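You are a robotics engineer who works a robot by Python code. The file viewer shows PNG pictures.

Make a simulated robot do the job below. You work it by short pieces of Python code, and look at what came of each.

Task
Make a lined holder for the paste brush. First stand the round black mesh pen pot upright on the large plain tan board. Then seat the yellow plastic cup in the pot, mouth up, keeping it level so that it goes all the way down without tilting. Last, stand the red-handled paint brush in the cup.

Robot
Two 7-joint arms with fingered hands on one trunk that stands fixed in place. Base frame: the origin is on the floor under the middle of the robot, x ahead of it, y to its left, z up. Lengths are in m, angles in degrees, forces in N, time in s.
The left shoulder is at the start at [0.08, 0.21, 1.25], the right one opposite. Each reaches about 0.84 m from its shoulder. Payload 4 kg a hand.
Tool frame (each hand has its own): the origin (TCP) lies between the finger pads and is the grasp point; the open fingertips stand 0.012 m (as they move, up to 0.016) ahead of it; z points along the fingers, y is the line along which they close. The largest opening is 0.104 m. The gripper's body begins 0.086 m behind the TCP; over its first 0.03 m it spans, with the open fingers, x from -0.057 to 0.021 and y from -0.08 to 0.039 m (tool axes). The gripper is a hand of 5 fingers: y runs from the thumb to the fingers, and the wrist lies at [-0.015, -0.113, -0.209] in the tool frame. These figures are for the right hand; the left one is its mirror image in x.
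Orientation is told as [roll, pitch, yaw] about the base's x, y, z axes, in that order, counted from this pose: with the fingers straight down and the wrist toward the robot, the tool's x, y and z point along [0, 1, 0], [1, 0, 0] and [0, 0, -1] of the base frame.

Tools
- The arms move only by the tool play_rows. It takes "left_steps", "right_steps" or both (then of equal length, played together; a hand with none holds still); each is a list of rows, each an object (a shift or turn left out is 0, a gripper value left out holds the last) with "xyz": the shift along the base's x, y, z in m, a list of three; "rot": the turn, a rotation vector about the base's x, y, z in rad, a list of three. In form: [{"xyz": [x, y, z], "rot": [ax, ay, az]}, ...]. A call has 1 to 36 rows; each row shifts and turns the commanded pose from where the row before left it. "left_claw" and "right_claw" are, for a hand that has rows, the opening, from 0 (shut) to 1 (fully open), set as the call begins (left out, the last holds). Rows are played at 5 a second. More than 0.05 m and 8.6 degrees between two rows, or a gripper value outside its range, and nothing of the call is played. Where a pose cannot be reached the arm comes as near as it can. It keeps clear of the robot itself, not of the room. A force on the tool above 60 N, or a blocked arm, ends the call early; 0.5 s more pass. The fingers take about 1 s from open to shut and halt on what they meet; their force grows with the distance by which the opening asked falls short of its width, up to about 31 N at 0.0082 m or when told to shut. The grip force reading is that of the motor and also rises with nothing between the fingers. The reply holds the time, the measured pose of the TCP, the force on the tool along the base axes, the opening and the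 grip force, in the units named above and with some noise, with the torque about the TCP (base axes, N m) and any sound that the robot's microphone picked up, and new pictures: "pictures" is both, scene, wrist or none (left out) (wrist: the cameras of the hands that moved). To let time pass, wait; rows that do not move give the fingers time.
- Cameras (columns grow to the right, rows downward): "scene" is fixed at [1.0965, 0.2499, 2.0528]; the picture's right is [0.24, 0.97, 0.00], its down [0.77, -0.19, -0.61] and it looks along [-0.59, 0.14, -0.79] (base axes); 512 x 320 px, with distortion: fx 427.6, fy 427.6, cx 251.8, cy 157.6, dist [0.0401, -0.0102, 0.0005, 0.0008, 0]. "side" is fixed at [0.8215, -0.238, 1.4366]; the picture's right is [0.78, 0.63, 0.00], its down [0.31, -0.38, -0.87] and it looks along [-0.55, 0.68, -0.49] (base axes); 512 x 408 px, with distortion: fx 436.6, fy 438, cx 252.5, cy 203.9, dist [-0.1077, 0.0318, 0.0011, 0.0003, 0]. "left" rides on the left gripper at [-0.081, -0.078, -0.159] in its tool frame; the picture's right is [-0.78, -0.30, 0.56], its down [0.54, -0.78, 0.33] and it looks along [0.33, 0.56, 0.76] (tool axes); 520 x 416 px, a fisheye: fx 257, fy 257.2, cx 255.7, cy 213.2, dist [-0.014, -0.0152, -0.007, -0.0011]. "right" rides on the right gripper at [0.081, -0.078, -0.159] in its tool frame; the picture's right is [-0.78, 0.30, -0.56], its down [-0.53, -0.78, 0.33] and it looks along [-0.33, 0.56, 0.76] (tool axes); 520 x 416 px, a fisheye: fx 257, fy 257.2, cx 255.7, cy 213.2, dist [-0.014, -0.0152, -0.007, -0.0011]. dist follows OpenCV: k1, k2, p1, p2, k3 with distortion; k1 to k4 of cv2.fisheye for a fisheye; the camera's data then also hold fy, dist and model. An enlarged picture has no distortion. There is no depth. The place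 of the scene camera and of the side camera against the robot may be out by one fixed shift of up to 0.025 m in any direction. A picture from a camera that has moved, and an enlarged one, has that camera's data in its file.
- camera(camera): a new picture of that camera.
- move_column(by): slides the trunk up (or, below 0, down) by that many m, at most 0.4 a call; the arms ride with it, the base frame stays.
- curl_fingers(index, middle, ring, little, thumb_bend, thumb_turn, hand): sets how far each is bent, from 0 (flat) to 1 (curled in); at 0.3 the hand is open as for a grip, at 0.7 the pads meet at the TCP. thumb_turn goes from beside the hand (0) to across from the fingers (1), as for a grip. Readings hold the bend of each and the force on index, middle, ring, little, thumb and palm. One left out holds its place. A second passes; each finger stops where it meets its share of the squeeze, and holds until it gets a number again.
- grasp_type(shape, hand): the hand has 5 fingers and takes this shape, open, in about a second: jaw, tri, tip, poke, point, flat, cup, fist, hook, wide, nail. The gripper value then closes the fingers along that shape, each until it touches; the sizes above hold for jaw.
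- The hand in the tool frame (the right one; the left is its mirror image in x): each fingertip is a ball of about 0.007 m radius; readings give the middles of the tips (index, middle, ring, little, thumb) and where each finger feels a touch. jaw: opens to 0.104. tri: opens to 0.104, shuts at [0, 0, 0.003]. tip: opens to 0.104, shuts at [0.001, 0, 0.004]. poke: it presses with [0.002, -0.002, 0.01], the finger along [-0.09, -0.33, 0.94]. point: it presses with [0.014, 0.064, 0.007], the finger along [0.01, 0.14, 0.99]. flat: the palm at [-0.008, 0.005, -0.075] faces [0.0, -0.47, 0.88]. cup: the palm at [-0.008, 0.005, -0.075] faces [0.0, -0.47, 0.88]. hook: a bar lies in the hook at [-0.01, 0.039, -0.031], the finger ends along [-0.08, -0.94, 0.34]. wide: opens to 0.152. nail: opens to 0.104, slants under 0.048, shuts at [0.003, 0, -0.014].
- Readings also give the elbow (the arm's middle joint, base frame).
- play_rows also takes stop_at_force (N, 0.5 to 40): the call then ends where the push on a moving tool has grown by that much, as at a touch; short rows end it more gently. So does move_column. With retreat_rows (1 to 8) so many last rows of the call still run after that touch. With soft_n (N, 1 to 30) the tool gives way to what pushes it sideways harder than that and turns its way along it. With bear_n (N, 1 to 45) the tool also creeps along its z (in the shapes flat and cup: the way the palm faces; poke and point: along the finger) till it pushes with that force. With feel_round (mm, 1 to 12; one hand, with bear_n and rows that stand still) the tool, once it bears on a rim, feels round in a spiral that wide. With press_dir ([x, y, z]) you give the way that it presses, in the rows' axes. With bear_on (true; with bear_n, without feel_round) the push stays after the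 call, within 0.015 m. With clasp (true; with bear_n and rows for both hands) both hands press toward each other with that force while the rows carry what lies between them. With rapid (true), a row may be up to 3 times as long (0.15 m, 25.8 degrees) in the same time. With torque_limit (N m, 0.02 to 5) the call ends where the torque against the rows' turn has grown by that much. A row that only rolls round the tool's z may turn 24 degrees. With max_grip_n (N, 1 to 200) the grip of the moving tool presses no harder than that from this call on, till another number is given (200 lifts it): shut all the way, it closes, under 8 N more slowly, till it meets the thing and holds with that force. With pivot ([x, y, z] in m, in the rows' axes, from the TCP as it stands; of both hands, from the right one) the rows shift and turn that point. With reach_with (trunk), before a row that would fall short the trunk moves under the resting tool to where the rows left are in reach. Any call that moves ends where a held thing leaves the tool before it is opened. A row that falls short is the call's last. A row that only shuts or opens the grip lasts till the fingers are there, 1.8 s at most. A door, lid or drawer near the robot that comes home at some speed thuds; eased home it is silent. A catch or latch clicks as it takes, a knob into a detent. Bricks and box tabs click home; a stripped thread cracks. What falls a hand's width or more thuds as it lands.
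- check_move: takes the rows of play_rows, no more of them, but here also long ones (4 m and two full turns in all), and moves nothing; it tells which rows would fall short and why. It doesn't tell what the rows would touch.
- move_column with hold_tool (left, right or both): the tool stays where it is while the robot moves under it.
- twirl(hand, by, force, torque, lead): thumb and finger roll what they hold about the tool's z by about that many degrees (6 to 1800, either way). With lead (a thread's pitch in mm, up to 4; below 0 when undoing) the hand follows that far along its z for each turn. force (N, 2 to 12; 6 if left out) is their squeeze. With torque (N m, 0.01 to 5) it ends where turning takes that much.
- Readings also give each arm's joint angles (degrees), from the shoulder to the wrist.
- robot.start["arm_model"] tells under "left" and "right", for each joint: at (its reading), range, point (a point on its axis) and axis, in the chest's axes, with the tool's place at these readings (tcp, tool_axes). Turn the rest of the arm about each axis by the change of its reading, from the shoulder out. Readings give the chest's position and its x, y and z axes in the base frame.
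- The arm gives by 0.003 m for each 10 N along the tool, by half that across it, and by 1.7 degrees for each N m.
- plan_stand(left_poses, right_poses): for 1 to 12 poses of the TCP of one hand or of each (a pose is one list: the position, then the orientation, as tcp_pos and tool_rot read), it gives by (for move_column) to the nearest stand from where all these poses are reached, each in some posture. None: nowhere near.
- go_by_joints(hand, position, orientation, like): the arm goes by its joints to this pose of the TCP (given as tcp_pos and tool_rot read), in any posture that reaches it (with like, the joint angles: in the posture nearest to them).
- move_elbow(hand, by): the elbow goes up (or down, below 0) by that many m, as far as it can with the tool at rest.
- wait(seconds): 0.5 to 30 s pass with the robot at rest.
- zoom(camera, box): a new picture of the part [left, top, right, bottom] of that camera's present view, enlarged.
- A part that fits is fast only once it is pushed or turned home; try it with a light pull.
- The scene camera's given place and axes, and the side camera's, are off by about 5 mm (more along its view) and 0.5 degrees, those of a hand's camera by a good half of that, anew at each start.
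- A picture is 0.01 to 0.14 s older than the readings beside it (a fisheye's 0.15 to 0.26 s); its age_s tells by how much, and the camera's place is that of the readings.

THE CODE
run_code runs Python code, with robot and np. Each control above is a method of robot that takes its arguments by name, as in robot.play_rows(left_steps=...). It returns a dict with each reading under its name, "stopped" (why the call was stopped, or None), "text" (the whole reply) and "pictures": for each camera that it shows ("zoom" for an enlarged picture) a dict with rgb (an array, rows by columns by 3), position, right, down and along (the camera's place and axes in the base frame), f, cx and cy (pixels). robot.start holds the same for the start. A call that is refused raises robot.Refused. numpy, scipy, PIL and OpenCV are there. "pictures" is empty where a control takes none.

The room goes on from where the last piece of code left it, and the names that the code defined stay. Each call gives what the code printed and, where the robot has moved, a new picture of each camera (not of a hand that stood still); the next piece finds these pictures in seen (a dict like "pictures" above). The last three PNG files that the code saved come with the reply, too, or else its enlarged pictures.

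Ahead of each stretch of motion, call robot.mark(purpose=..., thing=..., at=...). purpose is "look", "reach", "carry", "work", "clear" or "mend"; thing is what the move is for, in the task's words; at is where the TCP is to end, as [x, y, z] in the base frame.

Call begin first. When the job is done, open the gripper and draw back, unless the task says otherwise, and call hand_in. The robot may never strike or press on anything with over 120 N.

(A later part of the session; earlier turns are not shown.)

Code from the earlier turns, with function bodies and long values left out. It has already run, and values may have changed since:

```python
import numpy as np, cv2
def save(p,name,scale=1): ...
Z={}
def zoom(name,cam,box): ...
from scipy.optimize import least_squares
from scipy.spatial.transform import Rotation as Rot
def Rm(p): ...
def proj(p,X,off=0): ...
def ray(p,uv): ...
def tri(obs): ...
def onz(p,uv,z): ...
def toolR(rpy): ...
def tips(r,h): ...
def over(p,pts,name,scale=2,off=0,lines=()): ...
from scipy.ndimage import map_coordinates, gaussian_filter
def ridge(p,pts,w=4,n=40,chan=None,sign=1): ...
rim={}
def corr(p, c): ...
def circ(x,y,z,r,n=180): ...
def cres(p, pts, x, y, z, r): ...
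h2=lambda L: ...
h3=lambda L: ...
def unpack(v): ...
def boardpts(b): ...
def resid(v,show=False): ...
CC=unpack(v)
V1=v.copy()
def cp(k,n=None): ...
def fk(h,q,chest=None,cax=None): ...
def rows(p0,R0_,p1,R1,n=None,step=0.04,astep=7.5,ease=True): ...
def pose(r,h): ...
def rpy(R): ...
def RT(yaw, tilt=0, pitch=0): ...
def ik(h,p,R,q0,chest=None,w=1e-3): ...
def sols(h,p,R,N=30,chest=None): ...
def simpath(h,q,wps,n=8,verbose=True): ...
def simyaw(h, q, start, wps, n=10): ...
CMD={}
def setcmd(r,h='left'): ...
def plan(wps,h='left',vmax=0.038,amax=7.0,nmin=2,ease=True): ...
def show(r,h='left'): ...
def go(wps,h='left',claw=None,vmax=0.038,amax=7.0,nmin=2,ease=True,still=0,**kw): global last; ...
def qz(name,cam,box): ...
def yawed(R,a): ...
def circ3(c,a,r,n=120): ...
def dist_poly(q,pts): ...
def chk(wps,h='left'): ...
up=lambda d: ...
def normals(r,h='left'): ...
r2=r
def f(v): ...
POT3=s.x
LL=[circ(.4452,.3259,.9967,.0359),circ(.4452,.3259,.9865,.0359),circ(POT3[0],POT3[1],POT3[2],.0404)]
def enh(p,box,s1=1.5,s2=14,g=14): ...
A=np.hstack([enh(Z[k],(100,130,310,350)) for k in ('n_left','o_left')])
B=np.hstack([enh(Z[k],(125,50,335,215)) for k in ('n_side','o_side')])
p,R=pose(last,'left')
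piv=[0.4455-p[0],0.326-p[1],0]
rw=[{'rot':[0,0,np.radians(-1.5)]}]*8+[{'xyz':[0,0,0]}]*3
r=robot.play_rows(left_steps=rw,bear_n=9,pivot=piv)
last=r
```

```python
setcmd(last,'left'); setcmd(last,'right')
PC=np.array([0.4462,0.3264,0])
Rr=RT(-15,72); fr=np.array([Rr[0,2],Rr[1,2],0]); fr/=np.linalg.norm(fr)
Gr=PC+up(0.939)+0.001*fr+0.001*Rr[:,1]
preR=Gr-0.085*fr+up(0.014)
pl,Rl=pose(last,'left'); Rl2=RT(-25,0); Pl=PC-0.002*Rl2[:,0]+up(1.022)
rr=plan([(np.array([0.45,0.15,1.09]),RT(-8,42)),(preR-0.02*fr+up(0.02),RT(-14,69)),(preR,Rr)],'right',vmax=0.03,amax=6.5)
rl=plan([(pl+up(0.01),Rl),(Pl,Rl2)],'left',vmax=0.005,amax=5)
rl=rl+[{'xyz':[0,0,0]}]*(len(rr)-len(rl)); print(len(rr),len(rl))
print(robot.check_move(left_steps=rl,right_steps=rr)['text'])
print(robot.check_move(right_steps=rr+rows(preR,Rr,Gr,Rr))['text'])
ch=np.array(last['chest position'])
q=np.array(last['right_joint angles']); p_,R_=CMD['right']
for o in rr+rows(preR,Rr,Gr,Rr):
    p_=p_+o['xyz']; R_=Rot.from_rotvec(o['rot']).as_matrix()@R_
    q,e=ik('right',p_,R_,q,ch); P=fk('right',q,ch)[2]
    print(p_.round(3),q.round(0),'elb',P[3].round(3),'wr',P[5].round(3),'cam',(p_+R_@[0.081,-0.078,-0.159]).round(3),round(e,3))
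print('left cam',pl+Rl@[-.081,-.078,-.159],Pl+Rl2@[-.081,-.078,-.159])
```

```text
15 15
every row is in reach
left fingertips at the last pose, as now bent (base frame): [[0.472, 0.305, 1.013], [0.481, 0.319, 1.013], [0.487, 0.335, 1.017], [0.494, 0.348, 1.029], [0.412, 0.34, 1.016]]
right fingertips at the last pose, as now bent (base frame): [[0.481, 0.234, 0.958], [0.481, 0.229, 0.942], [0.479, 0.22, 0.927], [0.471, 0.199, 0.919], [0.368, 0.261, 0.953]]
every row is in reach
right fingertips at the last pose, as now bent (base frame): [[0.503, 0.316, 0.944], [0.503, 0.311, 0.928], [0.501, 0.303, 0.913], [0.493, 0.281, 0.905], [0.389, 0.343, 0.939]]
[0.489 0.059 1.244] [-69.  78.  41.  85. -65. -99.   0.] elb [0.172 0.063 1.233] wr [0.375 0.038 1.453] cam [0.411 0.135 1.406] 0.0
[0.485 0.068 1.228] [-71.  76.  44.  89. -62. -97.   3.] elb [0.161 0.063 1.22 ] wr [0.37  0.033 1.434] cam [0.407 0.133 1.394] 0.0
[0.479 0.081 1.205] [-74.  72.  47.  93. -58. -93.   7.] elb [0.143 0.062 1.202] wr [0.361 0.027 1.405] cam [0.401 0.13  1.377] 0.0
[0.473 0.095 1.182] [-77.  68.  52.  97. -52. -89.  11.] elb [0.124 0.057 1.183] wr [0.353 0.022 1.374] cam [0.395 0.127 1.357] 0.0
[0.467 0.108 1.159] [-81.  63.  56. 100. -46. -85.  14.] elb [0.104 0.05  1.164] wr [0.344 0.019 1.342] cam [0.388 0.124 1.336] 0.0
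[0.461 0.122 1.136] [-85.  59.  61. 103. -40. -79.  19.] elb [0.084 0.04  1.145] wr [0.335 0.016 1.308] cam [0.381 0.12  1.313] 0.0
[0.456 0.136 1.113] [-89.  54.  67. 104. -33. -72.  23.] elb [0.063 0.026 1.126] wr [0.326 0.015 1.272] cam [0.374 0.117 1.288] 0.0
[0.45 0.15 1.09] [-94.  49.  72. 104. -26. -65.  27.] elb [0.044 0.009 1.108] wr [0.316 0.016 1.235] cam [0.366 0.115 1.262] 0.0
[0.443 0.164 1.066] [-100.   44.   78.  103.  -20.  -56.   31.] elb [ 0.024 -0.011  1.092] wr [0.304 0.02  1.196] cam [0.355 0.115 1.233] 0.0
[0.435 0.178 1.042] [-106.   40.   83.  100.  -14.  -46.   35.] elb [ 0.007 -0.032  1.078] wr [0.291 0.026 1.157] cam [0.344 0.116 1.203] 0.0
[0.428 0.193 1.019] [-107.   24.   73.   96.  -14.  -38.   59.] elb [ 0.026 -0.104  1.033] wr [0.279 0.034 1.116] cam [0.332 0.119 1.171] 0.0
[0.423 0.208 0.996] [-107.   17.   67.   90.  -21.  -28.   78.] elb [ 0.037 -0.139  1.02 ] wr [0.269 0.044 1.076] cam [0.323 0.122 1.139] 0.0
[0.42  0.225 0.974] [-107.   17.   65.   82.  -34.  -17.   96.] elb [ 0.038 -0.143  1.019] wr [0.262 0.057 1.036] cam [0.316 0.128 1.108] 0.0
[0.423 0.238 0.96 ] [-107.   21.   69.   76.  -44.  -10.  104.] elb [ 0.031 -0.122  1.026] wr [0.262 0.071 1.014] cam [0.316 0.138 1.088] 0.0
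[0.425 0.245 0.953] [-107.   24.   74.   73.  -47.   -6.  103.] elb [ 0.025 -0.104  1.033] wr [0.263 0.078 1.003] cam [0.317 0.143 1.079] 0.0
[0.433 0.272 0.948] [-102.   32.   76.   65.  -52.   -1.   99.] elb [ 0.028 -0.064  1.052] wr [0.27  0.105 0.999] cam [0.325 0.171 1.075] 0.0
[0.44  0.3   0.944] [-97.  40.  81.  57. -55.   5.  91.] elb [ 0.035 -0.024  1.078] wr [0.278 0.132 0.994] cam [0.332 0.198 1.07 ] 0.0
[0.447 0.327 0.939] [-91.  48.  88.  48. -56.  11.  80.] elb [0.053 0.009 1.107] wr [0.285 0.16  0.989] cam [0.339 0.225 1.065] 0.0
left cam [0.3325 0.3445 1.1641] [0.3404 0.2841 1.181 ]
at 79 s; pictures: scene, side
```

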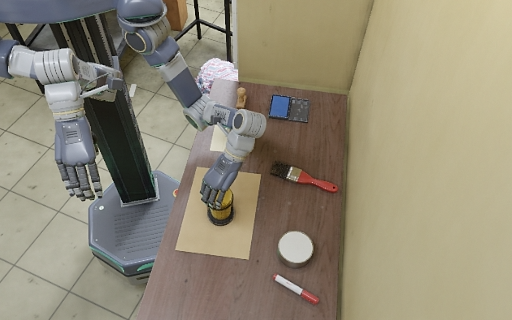

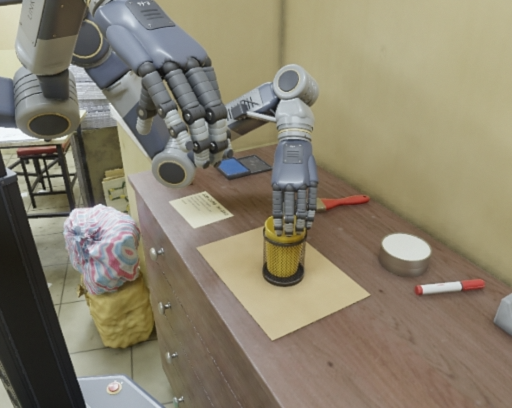

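```python
Rr=RT(8,72); fr=np.array([Rr[0,2],Rr[1,2],0]); fr/=np.linalg.norm(fr)
Gr=PC+up(0.939)+0.001*fr+0.001*Rr[:,1]
preR=Gr-0.08*fr+up(0.014)
rr=plan([(np.array([0.475,0.15,1.09]),RT(4,42)),(preR-0.02*fr+up(0.02),RT(8,69)),(preR,Rr)],'right',vmax=0.028,amax=6.5)
rl=plan([(pl+up(0.01),Rl),(Pl,Rl2)],'left',vmax=0.005,amax=5)
rl=rl+[{'xyz':[0,0,0]}]*(len(rr)-len(rl))
print(robot.check_move(left_steps=rl,right_steps=rr)['text'])
robot.mark(purpose='mend',thing='black mesh pen pot',at=Gr.tolist())
r=robot.play_rows(left_steps=rl,right_steps=rr); last=r; show(r); show(r,'right'); setcmd(r); setcmd(r,'right')
qz('u_side','side',[215,190,345,295]); qz('u_right','right',[130,130,350,350]); qz('u_left','left',[190,160,390,360])
LL=[circ(.4462,.3264,.9955,.0359),circ(PC[0],PC[1],POT3[2],.0404),circ(PC[0],PC[1],POT3[3],.0400)]
over(cp('u_side'),np.r_[tips(r,'left'),tips(r,'right')],'a.png',2,lines=LL); over(cp('u_right'),tips(r,'right'),'b.png',2,lines=LL); over(cp('u_left'),[],'c.png',2,lines=LL)
```

```text
every row is in reach
left fingertips at the last pose, as now bent (base frame): [[0.472, 0.305, 1.013], [0.481, 0.319, 1.013], [0.487, 0.335, 1.017], [0.494, 0.348, 1.029], [0.412, 0.34, 1.016]]
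right fingertips at the last pose, as now bent (base frame): [[0.514, 0.26, 0.959], [0.515, 0.256, 0.942], [0.516, 0.247, 0.927], [0.518, 0.224, 0.919], [0.398, 0.241, 0.953]]
stopped None t 82.9
  left_tcp_pos [0.4433, 0.3249, 1.0177]
  left_tool_rot [-0.4, 0.1, -25.0]
  left_force [0.4, -0.2, -0.3]
  left_moment [-0.03, 0.01, -0.01]
  left_finger_gap 0.0541
  left_grip_force 0.0
  left_shape jaw
  left_bend [0.49, 0.49, 0.49, 0.5, 0.49, 1.0]
  left_finger forces [0.0, 0.0, 0.0, 0.0, 0.0, 0.1]
  left_fingertips [[-0.0064, 0.0345, 0.0037], [0.0107, 0.0338, 0.0038], [0.0274, 0.0356, -0.0007], [0.0434, 0.0357, -0.0116], [0.0003, -0.0349, 0.0029]]
  left_joint angles [49.4, 24.0, -19.5, 106.1, 38.3, -101.5, -37.7]
  left_elbow [0.1409, 0.2925, 1.024]
  left joints allow a turn about the tool's z of [170.0, -100.0]
  chest position [0.0031, 0.002, 1.3085]
stopped None t 82.9
  right_tcp_pos [0.4567, 0.2466, 0.9532]
  right_tool_rot [71.8, -0.2, 7.8]
  right_force [0.0, -0.2, -0.1]
  right_moment [-0.01, 0.03, -0.02]
  right_finger_gap 0.1035
  right_grip_force 0.1
  right_shape jaw
  right_bend [0.3, 0.3, 0.3, 0.3, 0.3, 0.97]
  right_finger forces [0.0, 0.0, 0.0, 0.0, 0.0, 0.0]
  right_fingertips [[0.006, 0.0573, 0.0023], [-0.0105, 0.0588, 0.0044], [-0.0281, 0.0589, -0.0008], [-0.0427, 0.0569, -0.0184], [-0.0005, -0.0595, 0.0017]]
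  right_joint angles [-83.3, 41.4, 89.4, 65.5, 43.0, -47.1, -22.7]
  right_elbow [0.0824, -0.01, 1.0833]
  right joints allow a turn about the tool's z of [140.0, -70.0]
  chest position [0.0031, 0.002, 1.3085]
at 83 s; pictures: scene, right, left, side, a.png, b.png, c.png
```

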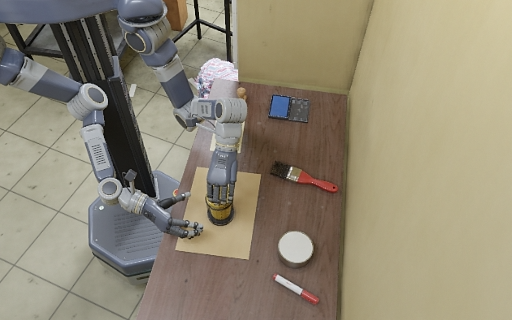

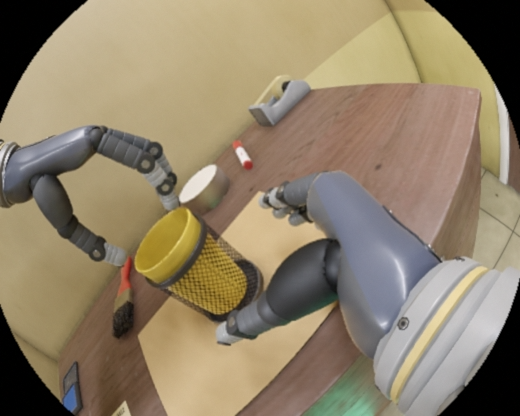

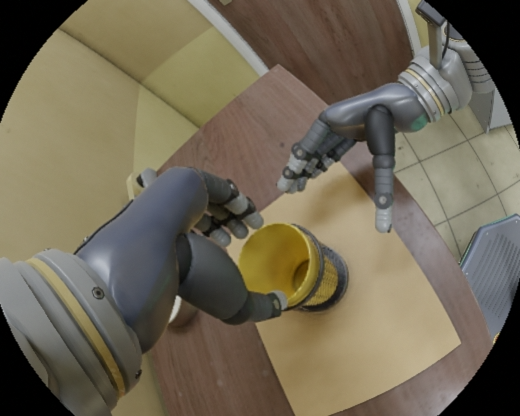

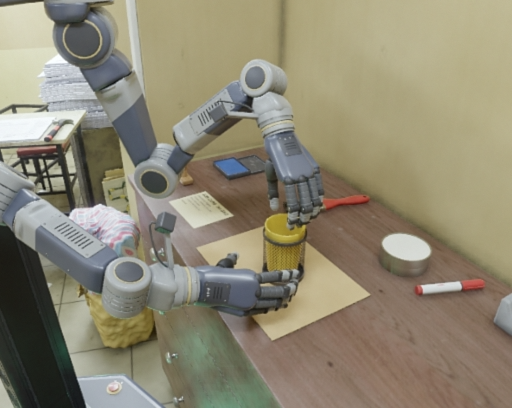

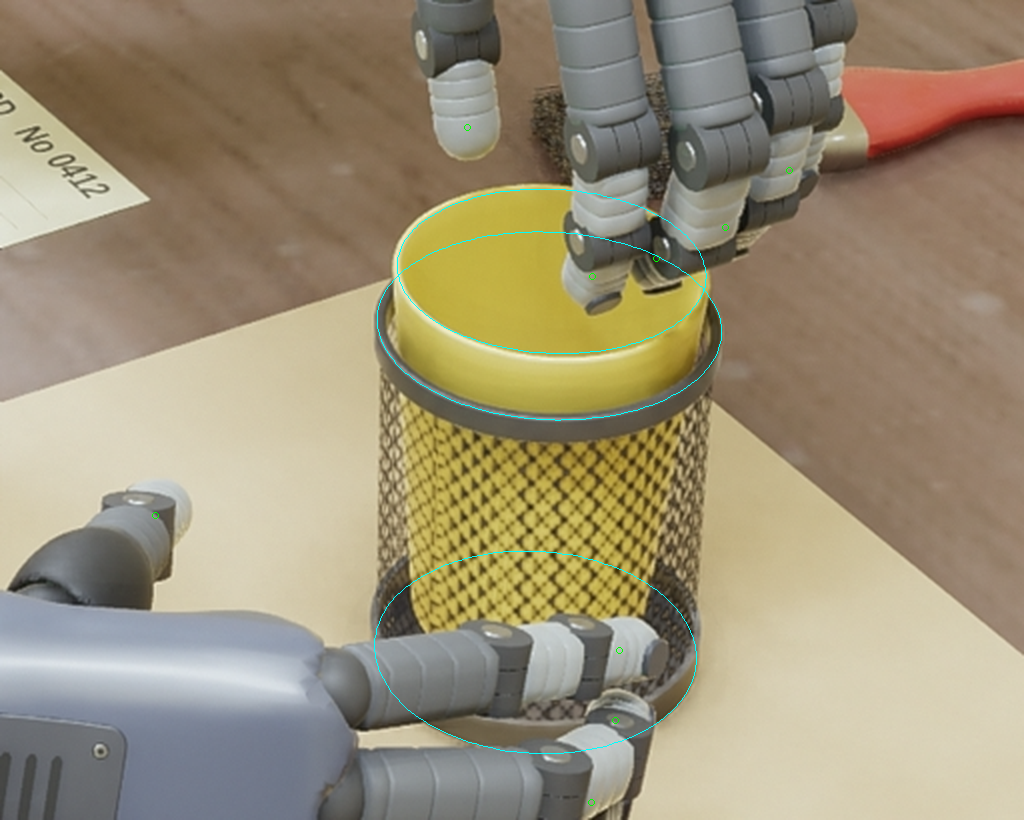

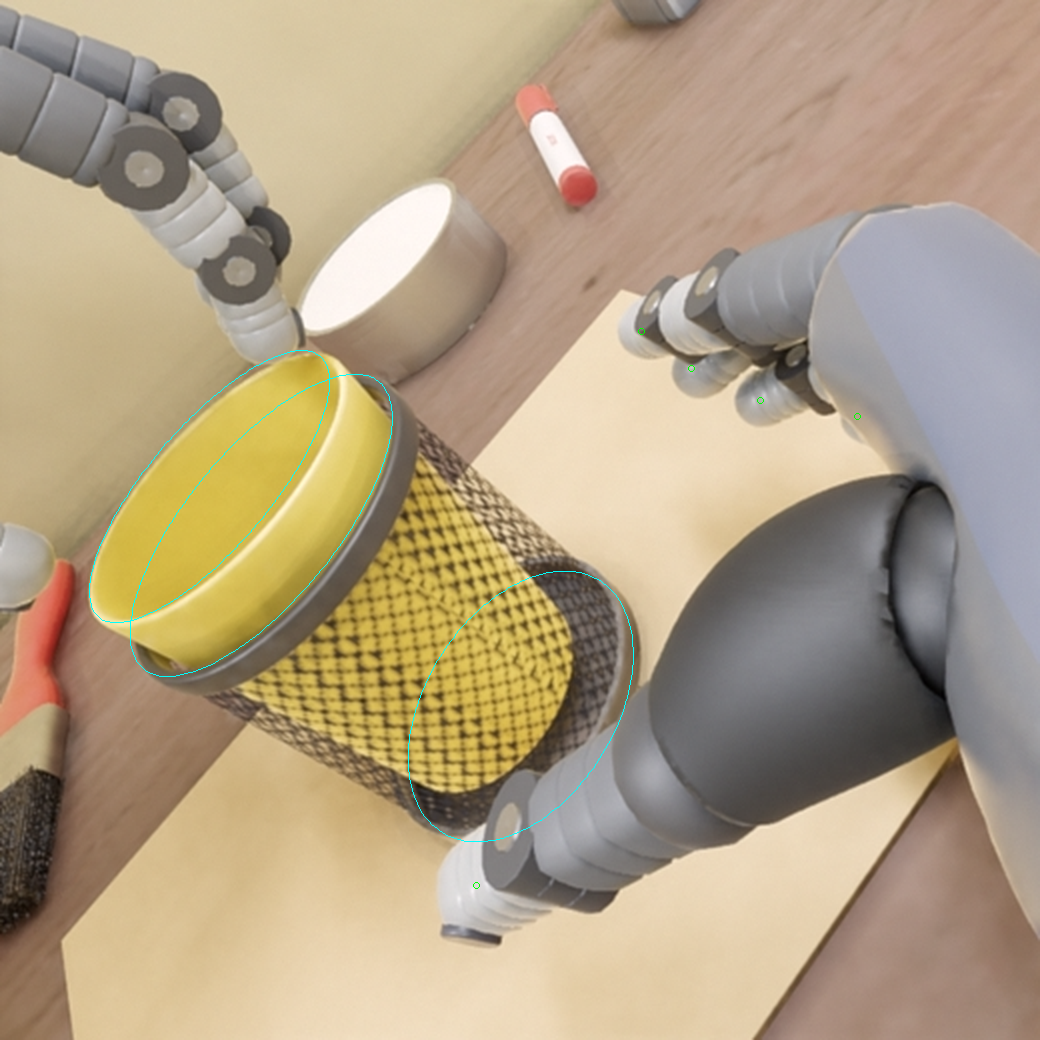

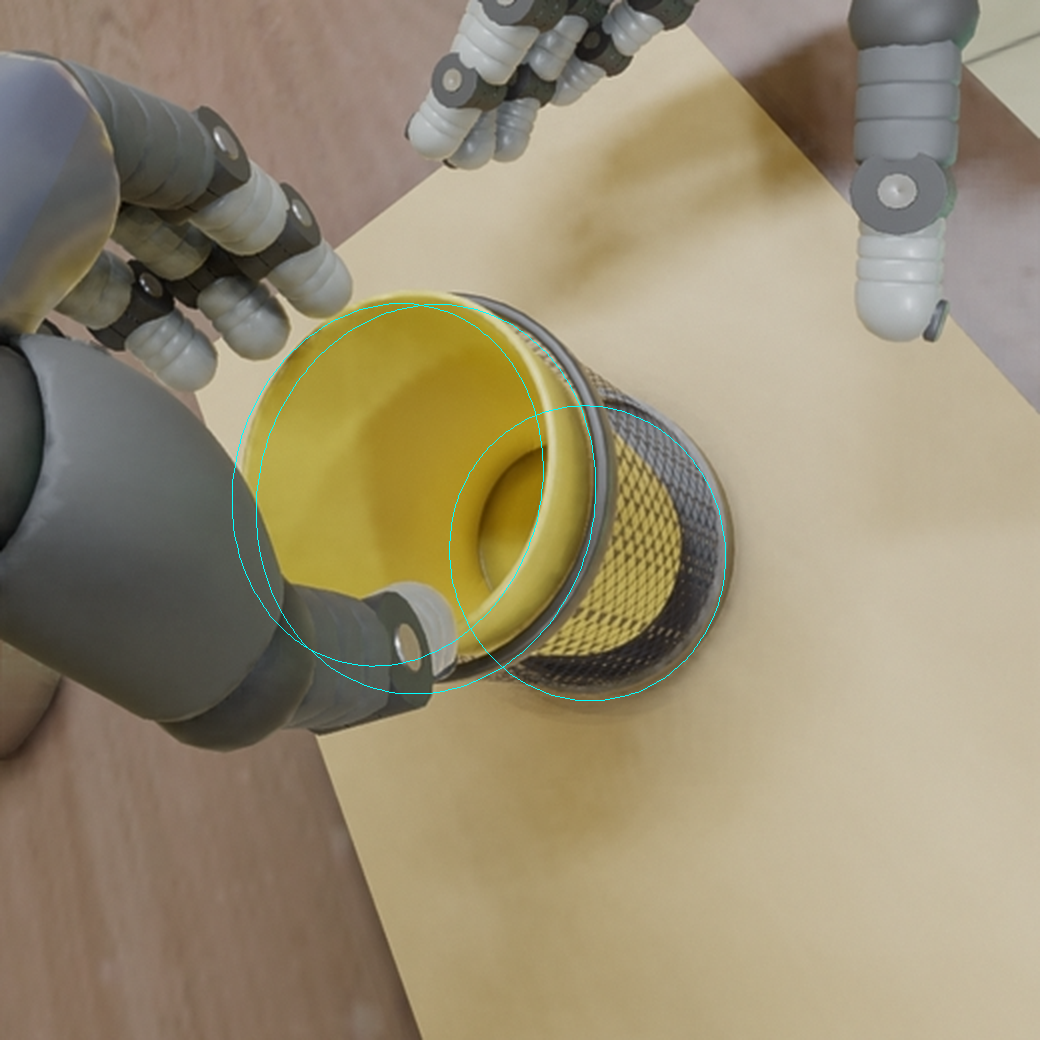

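```python
rr=plan([(Gr,Rr)],'right',vmax=0.02)
r=robot.play_rows(right_steps=rr,left_steps=[{'xyz':[0,0,0]}]*len(rr),left_claw=0.86); show(r,'right')
r=robot.play_rows(right_steps=[{'xyz':[0,0,0]}]*5,right_claw=0.0,max_grip_n=14); last=r; show(r,'right'); normals(r,'right'); show(r); setcmd(r); setcmd(r,'right')
qz('v_side','side',[215,190,345,295]); qz('v_right','right',[130,130,350,350]); qz('v_left','left',[190,160,390,360])
over(cp('v_side'),np.r_[tips(r,'left'),tips(r,'right')],'a.png',2,lines=LL); over(cp('v_right'),tips(r,'right'),'b.png',2,lines=LL); over(cp('v_left'),[],'c.png',2,lines=LL)
```

```text
stopped None t 84.7
  right_tcp_pos [0.4462, 0.3272, 0.9384]
  right_tool_rot [72.1, 0.4, 8.0]
  right_force [0.3, 0.3, 0.2]
  right_moment [0.01, -0.01, 0.0]
  right_finger_gap 0.1035
  right_grip_force 0.1
  right_shape jaw
  right_bend [0.3, 0.3, 0.3, 0.3, 0.3, 0.97]
  right_finger forces [0.1, 0.0, 0.1, 0.0, 0.0, 0.0]
  right_fingertips [[0.006, 0.0573, 0.0023], [-0.0105, 0.0588, 0.0044], [-0.0281, 0.0589, -0.0008], [-0.0427, 0.0569, -0.0184], [-0.0005, -0.0595, 0.0017]]
  right_joint angles [-79.0, 47.4, 86.4, 48.1, 46.6, -34.9, -33.6]
  right_elbow [0.098, 0.0105, 1.1059]
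  right joints allow a turn about the tool's z of [110.0, -40.0]
  chest position [0.0034, 0.0022, 1.3097]
stopped None t 86.6
  right_tcp_pos [0.4457, 0.3273, 0.9384]
  right_tool_rot [72.0, 0.2, 8.1]
  right_force [-0.2, -1.1, -0.3]
  right_mean force [-0.16, 0.03, -0.09]
  right_moment [0.0, -0.02, 0.02]
  right_finger_gap 0.0737
  right_grip_force 14.0
  right_shape jaw
  right_bend [0.42, 0.41, 0.41, 0.45, 0.42, 0.99]
  right_finger forces [7.7, 3.8, 2.1, 0.0, 13.9, 0.0]
  right_fingertips [[0.0066, 0.0424, 0.0041], [-0.0115, 0.0452, 0.0039], [-0.028, 0.0454, -0.0001], [-0.0427, 0.0413, -0.0123], [0.0006, -0.0441, 0.0033]]
  right_touch [[0.0061, 0.0387, -0.0002], [-0.0113, 0.0401, 0.0033], [-0.0266, 0.0395, 0.0021], None, [-0.0001, -0.0382, 0.0008]]
  right_joint angles [-79.1, 47.3, 86.4, 48.2, 46.6, -34.9, -33.6]
  right_elbow [0.098, 0.0105, 1.1059]
  right joints allow a turn about the tool's z of [110.0, -40.0]
  chest position [0.0034, 0.0023, 1.3097]
index 7.7 touch-tip (tool) [-0.0005 -0.0037 -0.0043] len 0.0057
middle 3.8 touch-tip (tool) [ 0.0002 -0.0051 -0.0006] len 0.0051
ring 2.1 touch-tip (tool) [ 0.0014 -0.0059  0.0022] len 0.0065
thumb 13.9 touch-tip (tool) [-0.0007  0.0059 -0.0025] len 0.0064
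stopped None t 86.6
  left_tcp_pos [0.4433, 0.325, 1.0176]
  left_tool_rot [-0.4, 0.1, -25.0]
  left_force [-0.2, 0.0, 0.6]
  left_mean force [0.01, -0.15, -0.1]
  left_moment [-0.01, -0.02, -0.02]
  left_finger_gap 0.0913
  left_grip_force 0.0
  left_shape jaw
  left_bend [0.35, 0.36, 0.36, 0.36, 0.35, 0.98]
  left_finger forces [0.1, 0.0, 0.0, 0.0, 0.0, 0.0]
  left_fingertips [[-0.0063, 0.0516, 0.0042], [0.0109, 0.0521, 0.004], [0.0283, 0.0527, -0.0005], [0.0429, 0.0512, -0.0158], [-0.0003, -0.0531, 0.0033]]
  left_joint angles [49.4, 23.8, -19.5, 106.1, 38.2, -101.3, -37.9]
  left_elbow [0.1423, 0.2906, 1.0261]
  chest position [0.0034, 0.0023, 1.3097]
at 87 s; pictures: scene, right, left, side, a.png, b.png, c.png
```

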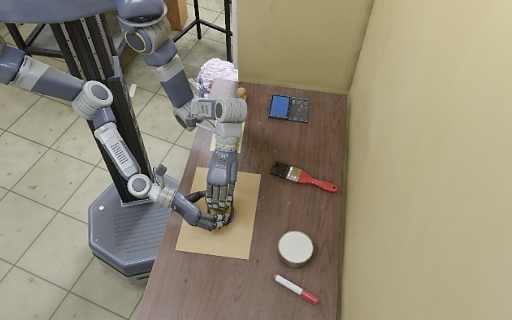

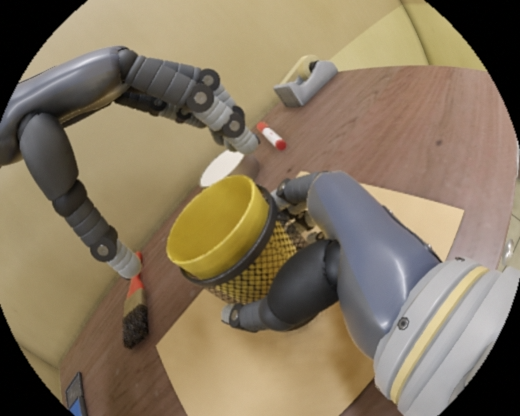

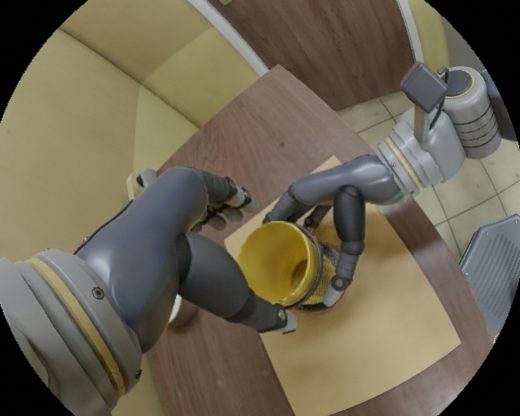

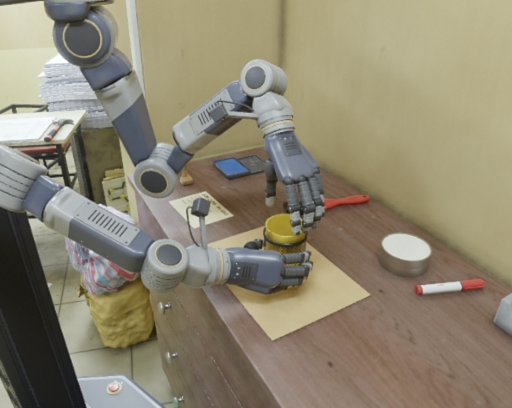

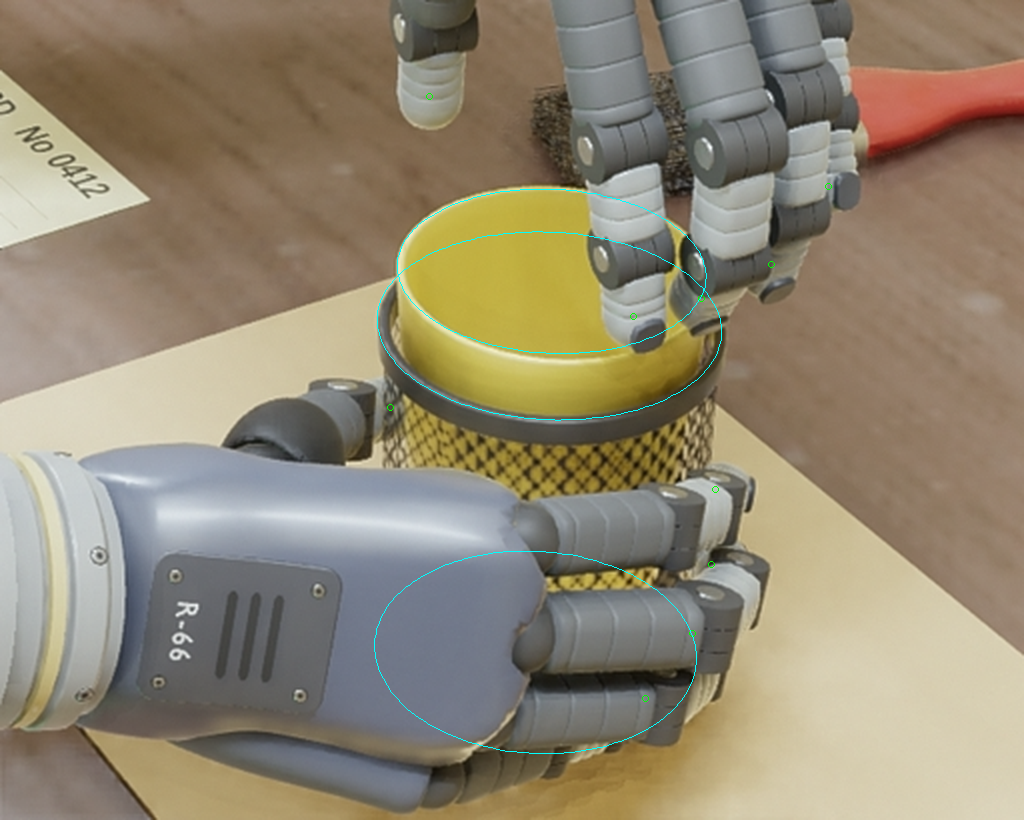

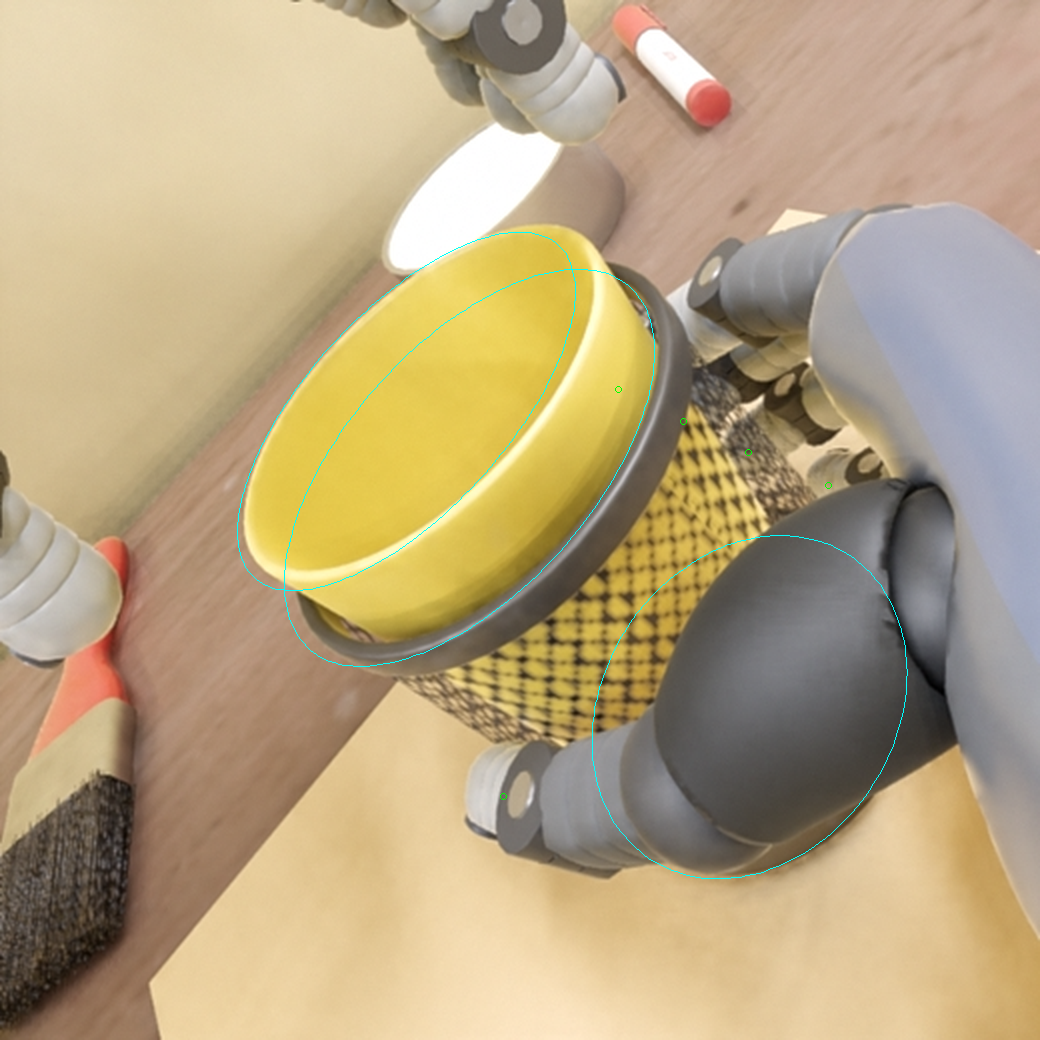

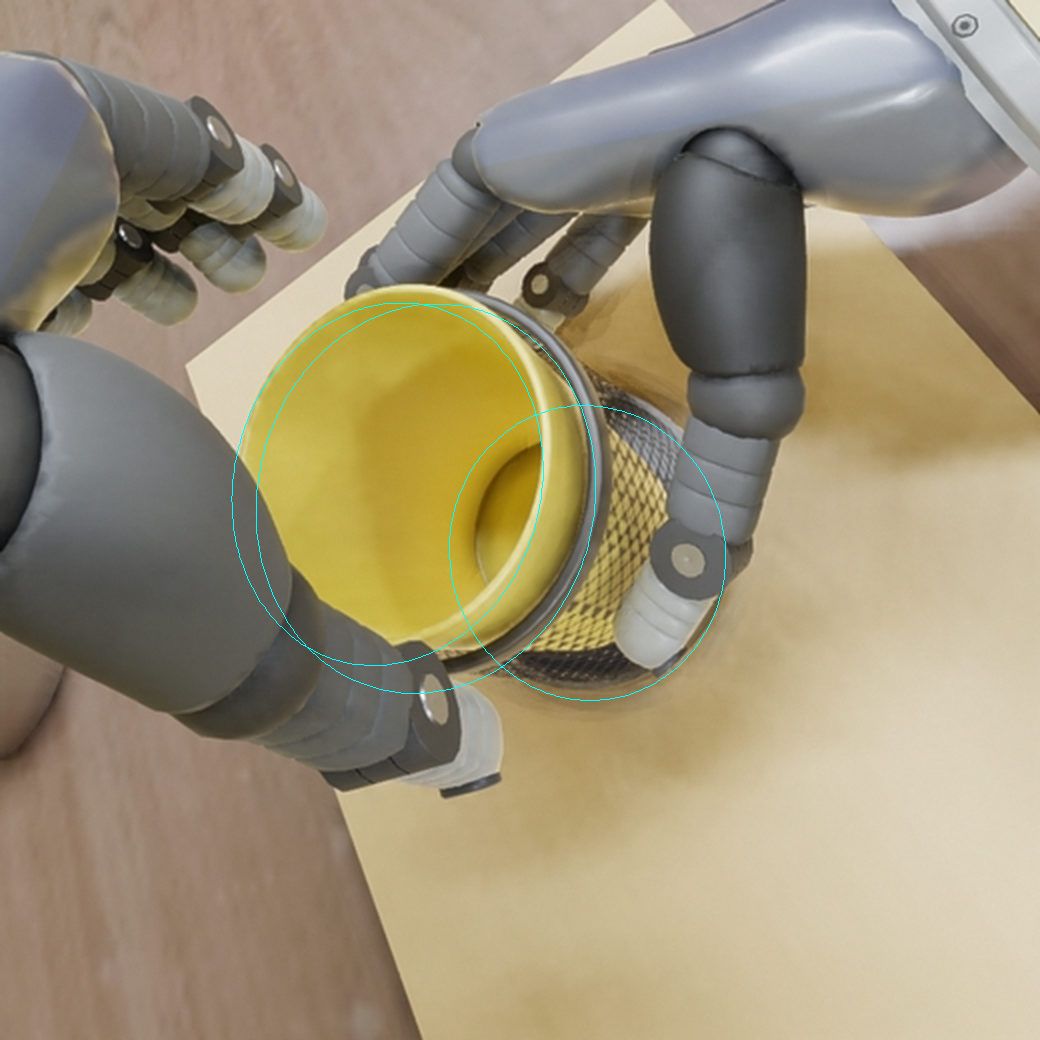

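```python
# refine the left camera with the earlier view of the standing cup and the fingertips
pts0=ridge(Z['c_left'],h2([(245,520),(270,435),(330,382),(390,370),(460,400),(505,480),(500,570),(450,640)]),chan=2,w=3,n=48)
pts0=np.array([q for q in pts0 if not (q[1]>280 and q[0]<200)])
tl=np.array(r2['left_fingertips']); p2,R2_=pose(r2,'left'); TT=tips(r2,'left')
def fcal(c):
    cam=corr(Z['c_left'],c)
    r=[cres(cam,pts0[::2],0.6341,0.2058,0.981,0.0359)/0.7]
    cam0=corr(Z['cup_left'],c); r.append(cres(cam0,rim['cup_left'][::4],0.6341,0.2058,0.981,0.0359)/1.5)
    camb=corr(Z['b_left'],c); r.append(((proj(camb,boardpts(V1[27:33]))-np.array([(383,402),(68,384),(23,93),(249,41)]))/1.2).ravel())
    r+= [c[:3]/0.003,c[3:]/0.006]
    return np.concatenate(r)
s=least_squares(fcal,CC['left'],x_scale=.003); print(CC['left'],s.x,s.fun.round(1)); CC['left']=s.x
rs=h2([(400,275),(415,236),(460,203),(530,187),(575,189),(430,322),(480,350),(540,362),(590,361),(704,290)])
rl_=h2([(250,430),(280,355),(340,300),(410,287),(480,310),(530,370),(547,450),(535,530),(500,590),(450,628)])
rr_=h2([(245,520),(275,425),(350,325),(450,255),(540,228),(595,265),(585,345),(520,450),(430,530),(330,578),(270,570)])
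def axis(a,b): v=np.array([a,b,1.]); return v/np.linalg.norm(v)
def fr_(v):
    C=circ3(v[:3],axis(v[3],v[4]),0.0359)
    return np.r_[dist_poly(proj(cp('v_side'),C),rs),dist_poly(proj(cp('v_left'),C),rl_)*0.7,dist_poly(proj(cp('v_right'),C+v[5:8]),rr_)*0.5,v[5:8]/0.002]
s=least_squares(fr_,[.447,.326,.9955,0,0,0,0,0],x_scale=.005); print(s.x,np.degrees(s.x[3:5]),s.fun.round(1)); CR=s.x
```

```text
[ 0.0012  0.0004 -0.0032  0.0073  0.0001  0.0022] [-0.0004  0.0056 -0.0009  0.0136  0.0051 -0.0041] [-0.6 -0.9 -1.1 -0.9 -0.7  4.1  4.6 -2.7 -4.5 -5.3 -4.2  2.7  0.8  1.8  1.1  0.6  0.6 -0.4 -0.5 -1.1 -0.5 -0.5  0.2  0.4  0.1  0.4  0.2 -0.4 -0.1
  0.7 -1.3  0.6 -0.8 -0.1 -0.8  0.1 -0.1  1.9 -0.3  2.3  0.9 -0.7]
[ 0.4464  0.3265  0.9945  0.0214 -0.0281  0.0017 -0.002   0.0006] [ 1.2282 -1.6117] [-0.8 -1.6 -0.1  0.9  0.7 -0.7  0.3  0.3  0.1 -0.9 -2.7  0.4  2.2  0.8 -0.1 -0.7 -0.7  0.8  1.4  0.3  0.2 -0.   0.4 -0.5  0.1  0.7  0.1  0.  -0.3
  0.2  0.   0.8 -1.   0.3]
at 87 s; pictures: none, as the robot has not moved
```

```python
ax=axis(0.0214,-0.0281); Rt=Rot.from_rotvec(np.cross([0,0,1],ax)).as_matrix(); Rl3=Rt@Rl2
CT=np.array([0.4469,0.3262,0.9950])
Gl=CT-0.002*Rl3[:,0]+0.0002*Rl3[:,1]
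robot.mark(purpose='mend',thing='yellow plastic cup',at=Gl.tolist())
r=go([(Gl,Rl3)],vmax=0.008,still=1)
r=robot.play_rows(left_steps=[{'xyz':[0,0,0]}]*5,left_claw=0.0,max_grip_n=14); last=r; show(r); normals(r)
print('right',r['right_mean force'],r['right_moment'],r['right_grip_force'])
qz('w_side','side',[235,195,345,285]); qz('w_right','right',[110,130,310,330])
LL=[circ(*CT,.0359),circ(0.4470,0.3263,POT3[2],.0404)]
over(cp('w_side'),tips(r,'left'),'a.png',2,lines=LL); save(Z['w_right'],'b.png',2)
```

```text
6 rows
stopped None t 87.9
  left_tcp_pos [0.4469, 0.3221, 0.9955]
  left_tool_rot [0.7, 1.8, -25.1]
  left_force [-1.6, -0.2, -0.3]
  left_moment [0.01, 0.02, 0.0]
  left_finger_gap 0.0913
  left_grip_force 0.0
  left_shape jaw
  left_bend [0.35, 0.36, 0.36, 0.36, 0.35, 0.98]
  left_finger forces [0.0, 0.0, 0.0, 0.0, 0.0, 0.1]
  left_fingertips [[-0.0063, 0.0516, 0.0042], [0.0109, 0.0521, 0.004], [0.0283, 0.0527, -0.0005], [0.0429, 0.0512, -0.0158], [-0.0003, -0.0531, 0.0033]]
  left_joint angles [48.7, 21.6, -20.9, 104.5, 34.8, -98.3, -39.6]
  left_elbow [0.1355, 0.2852, 1.0228]
  left joints allow a turn about the tool's z of [170.0, -130.0]
  chest position [0.0034, 0.0021, 1.3097]
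stopped None t 90.1
  left_tcp_pos [0.4481, 0.3236, 0.9939]
  left_tool_rot [0.6, 1.9, -25.0]
  left_force [-0.1, 0.3, -0.4]
  left_mean force [0.39, -0.16, -0.31]
  left_moment [-0.03, 0.01, 0.04]
  left_finger_gap 0.0645
  left_grip_force 14.4
  left_shape jaw
  left_bend [0.45, 0.45, 0.49, 0.5, 0.46, 0.99]
  left_finger forces [7.2, 4.4, 0.3, 0.0, 11.6, 0.1]
  left_fingertips [[-0.0063, 0.0394, 0.0047], [0.0116, 0.04, 0.0035], [0.0283, 0.0353, -0.0007], [0.0419, 0.036, -0.0121], [0.0003, -0.0408, 0.0023]]
  left_touch [[-0.0055, 0.0348, 0.0035], [0.0097, 0.0351, 0.0031], [0.0238, 0.0304, 0.0], None, [0.0016, -0.0354, 0.0033]]
  left_joint angles [48.8, 21.4, -20.9, 104.4, 34.8, -98.1, -39.8]
  left_elbow [0.1334, 0.2862, 1.0232]
  left joints allow a turn about the tool's z of [170.0, -130.0]
  chest position [0.0036, 0.0022, 1.3097]
index 7.2 touch-tip (tool) [ 0.0008 -0.0046 -0.0012] len 0.0048
middle 4.4 touch-tip (tool) [-0.0019 -0.0049 -0.0004] len 0.0053
ring 0.3 touch-tip (tool) [-0.0045 -0.0049  0.0007] len 0.0067
thumb 11.6 touch-tip (tool) [0.0013 0.0054 0.001 ] len 0.0056
right [-0.32, 0.13, 0.02] [0.0, -0.05, -0.03] 14.1
at 90 s; pictures: scene, left, side, a.png, b.png
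```

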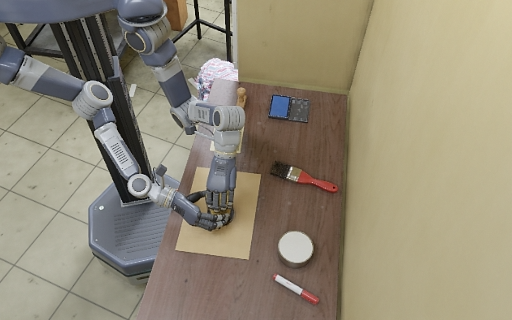

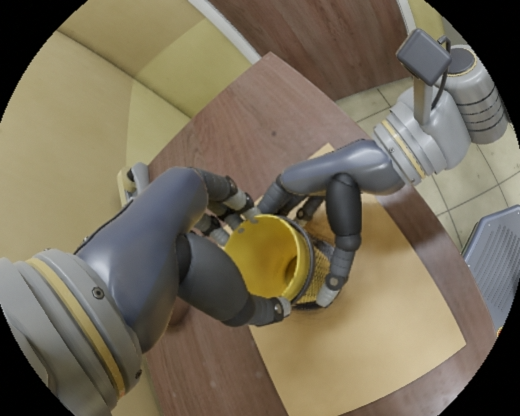

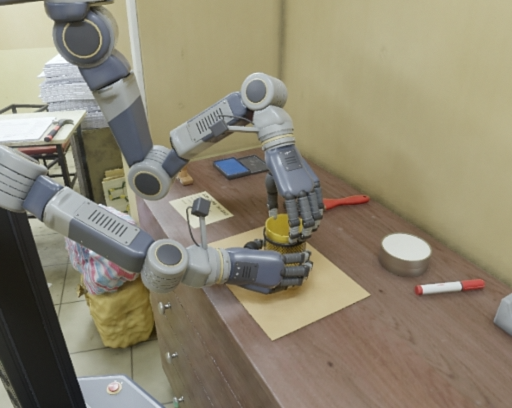

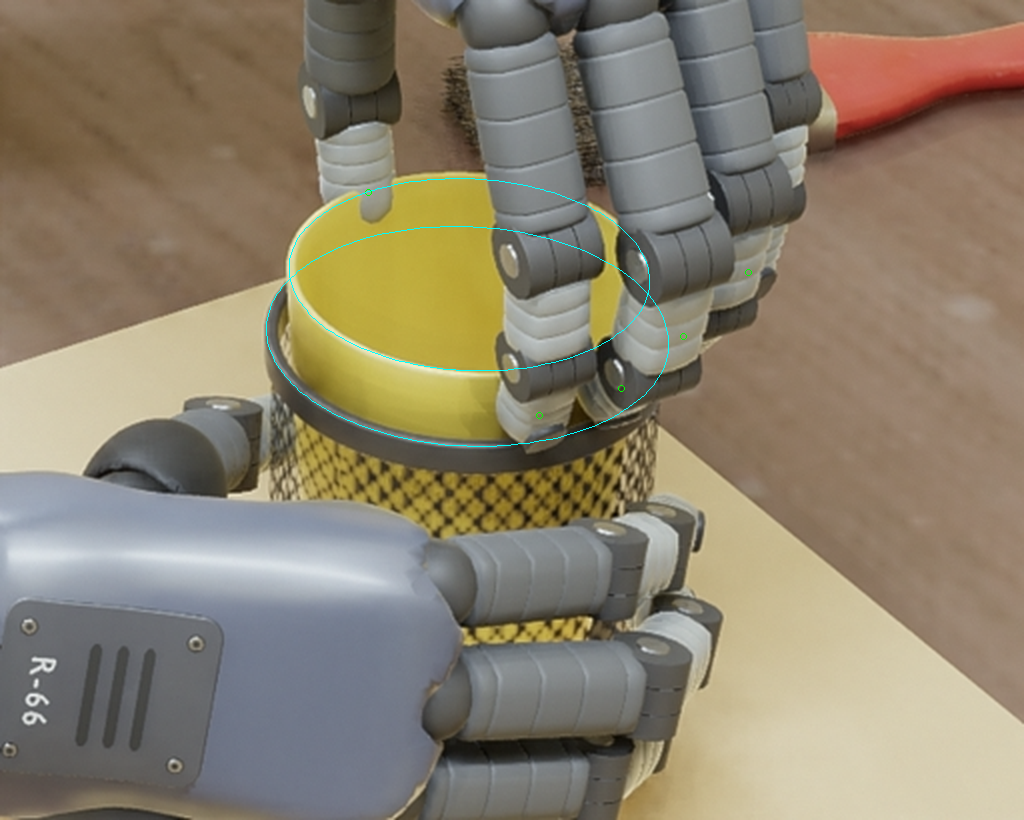

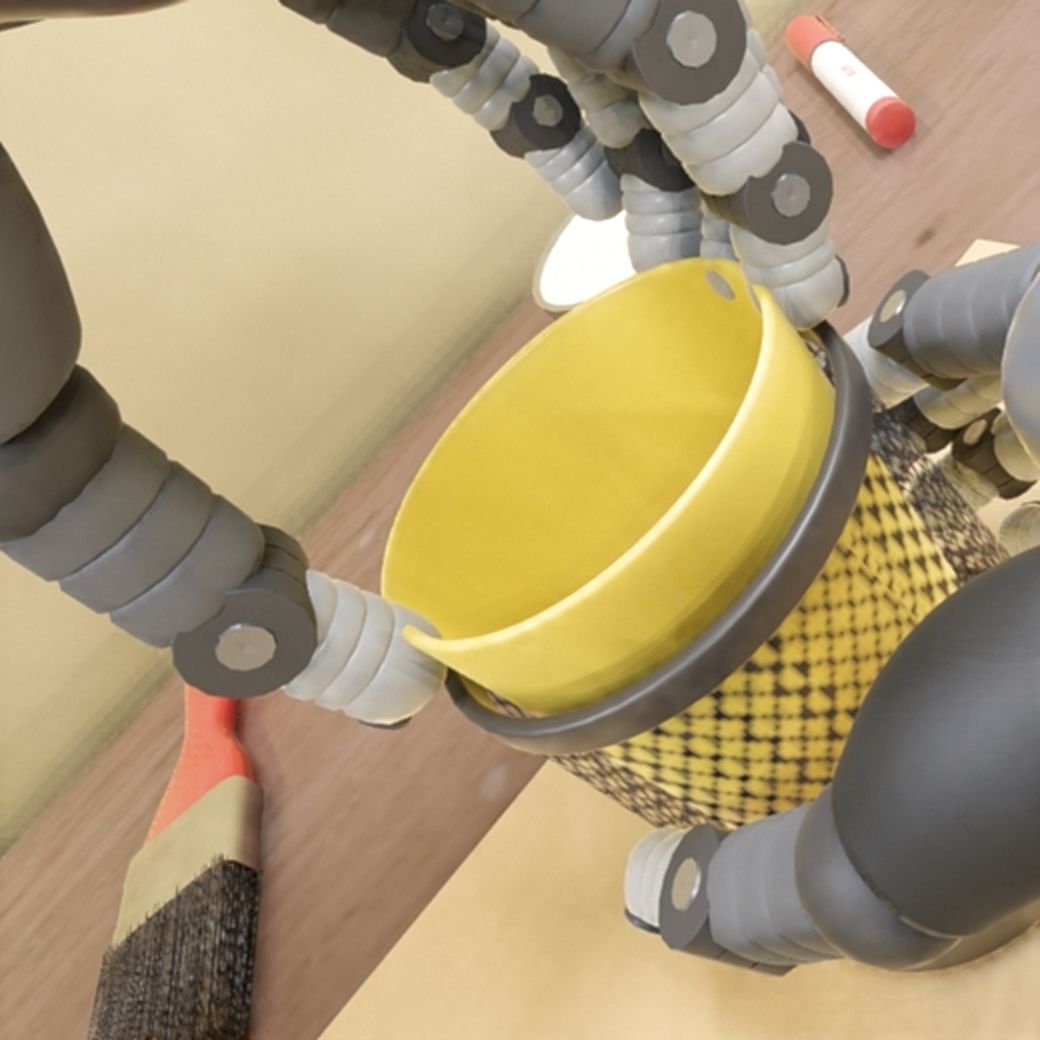

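```python
def both(r):
    p,R=pose(r,'left')
    print('t',r['time_s'],r['stopped'],[k for k in r if 'touch in' in k or 'sound' in k]); print(' L pos',p,'rot',r['left_tool_rot'],'F',r.get('left_mean force',r['left_force']),'M',r['left_moment'],'ff',r['left_finger forces'])
    print(' R pos',r['right_tcp_pos'],'rot',r['right_tool_rot'],'F',r.get('right_mean force',r['right_force']),'M',r['right_moment'],'ff',r['right_finger forces'])
p,R=pose(last,'left')
offT=R.T@(CT-Gl)   # cup axis relative to the TCP, tool frame
piv=(R@offT-0.015*ax).tolist()
rv=-np.cross([0,0,1],ax)
rw=[{'xyz':[0,0,0.001],'rot':(rv/4).tolist()}]*4+[{'xyz':[0,0,0]}]*3
r=robot.play_rows(left_steps=rw,pivot=piv); last=r; both(r); normals(r)
qz('x_side','side',[235,195,345,285]); qz('x_right','right',[110,130,310,330])
over(cp('x_side'),tips(r,'left'),'a.png',2,lines=LL+[circ(CT[0],CT[1],CT[2]+.004,.0359)]); save(Z['x_right'],'b.png',2)
```

```text
t 91.6 None []
 L pos [0.447  0.3239 1.0002] rot [-0.3, -0.1, -25.0] F [0.51, 0.13, -0.84] M [0.01, -0.01, 0.0] ff [7.0, 4.2, 0.3, 0.0, 11.7, 0.1]
 R pos [0.4459, 0.3273, 0.9385] rot [71.9, 0.2, 8.0] F [-0.16, -0.24, 0.32] M [-0.07, -0.05, -0.01] ff [7.2, 4.1, 2.8, 0.0, 13.3, 0.0]
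index 7.0 touch-tip (tool) [ 0.0014 -0.0035 -0.0005] len 0.0038
middle 4.2 touch-tip (tool) [-0.0013 -0.0053 -0.0003] len 0.0055
thumb 11.7 touch-tip (tool) [0.0015 0.0044 0.0011] len 0.0048
at 92 s; pictures: scene, left, side, a.png, b.png
```

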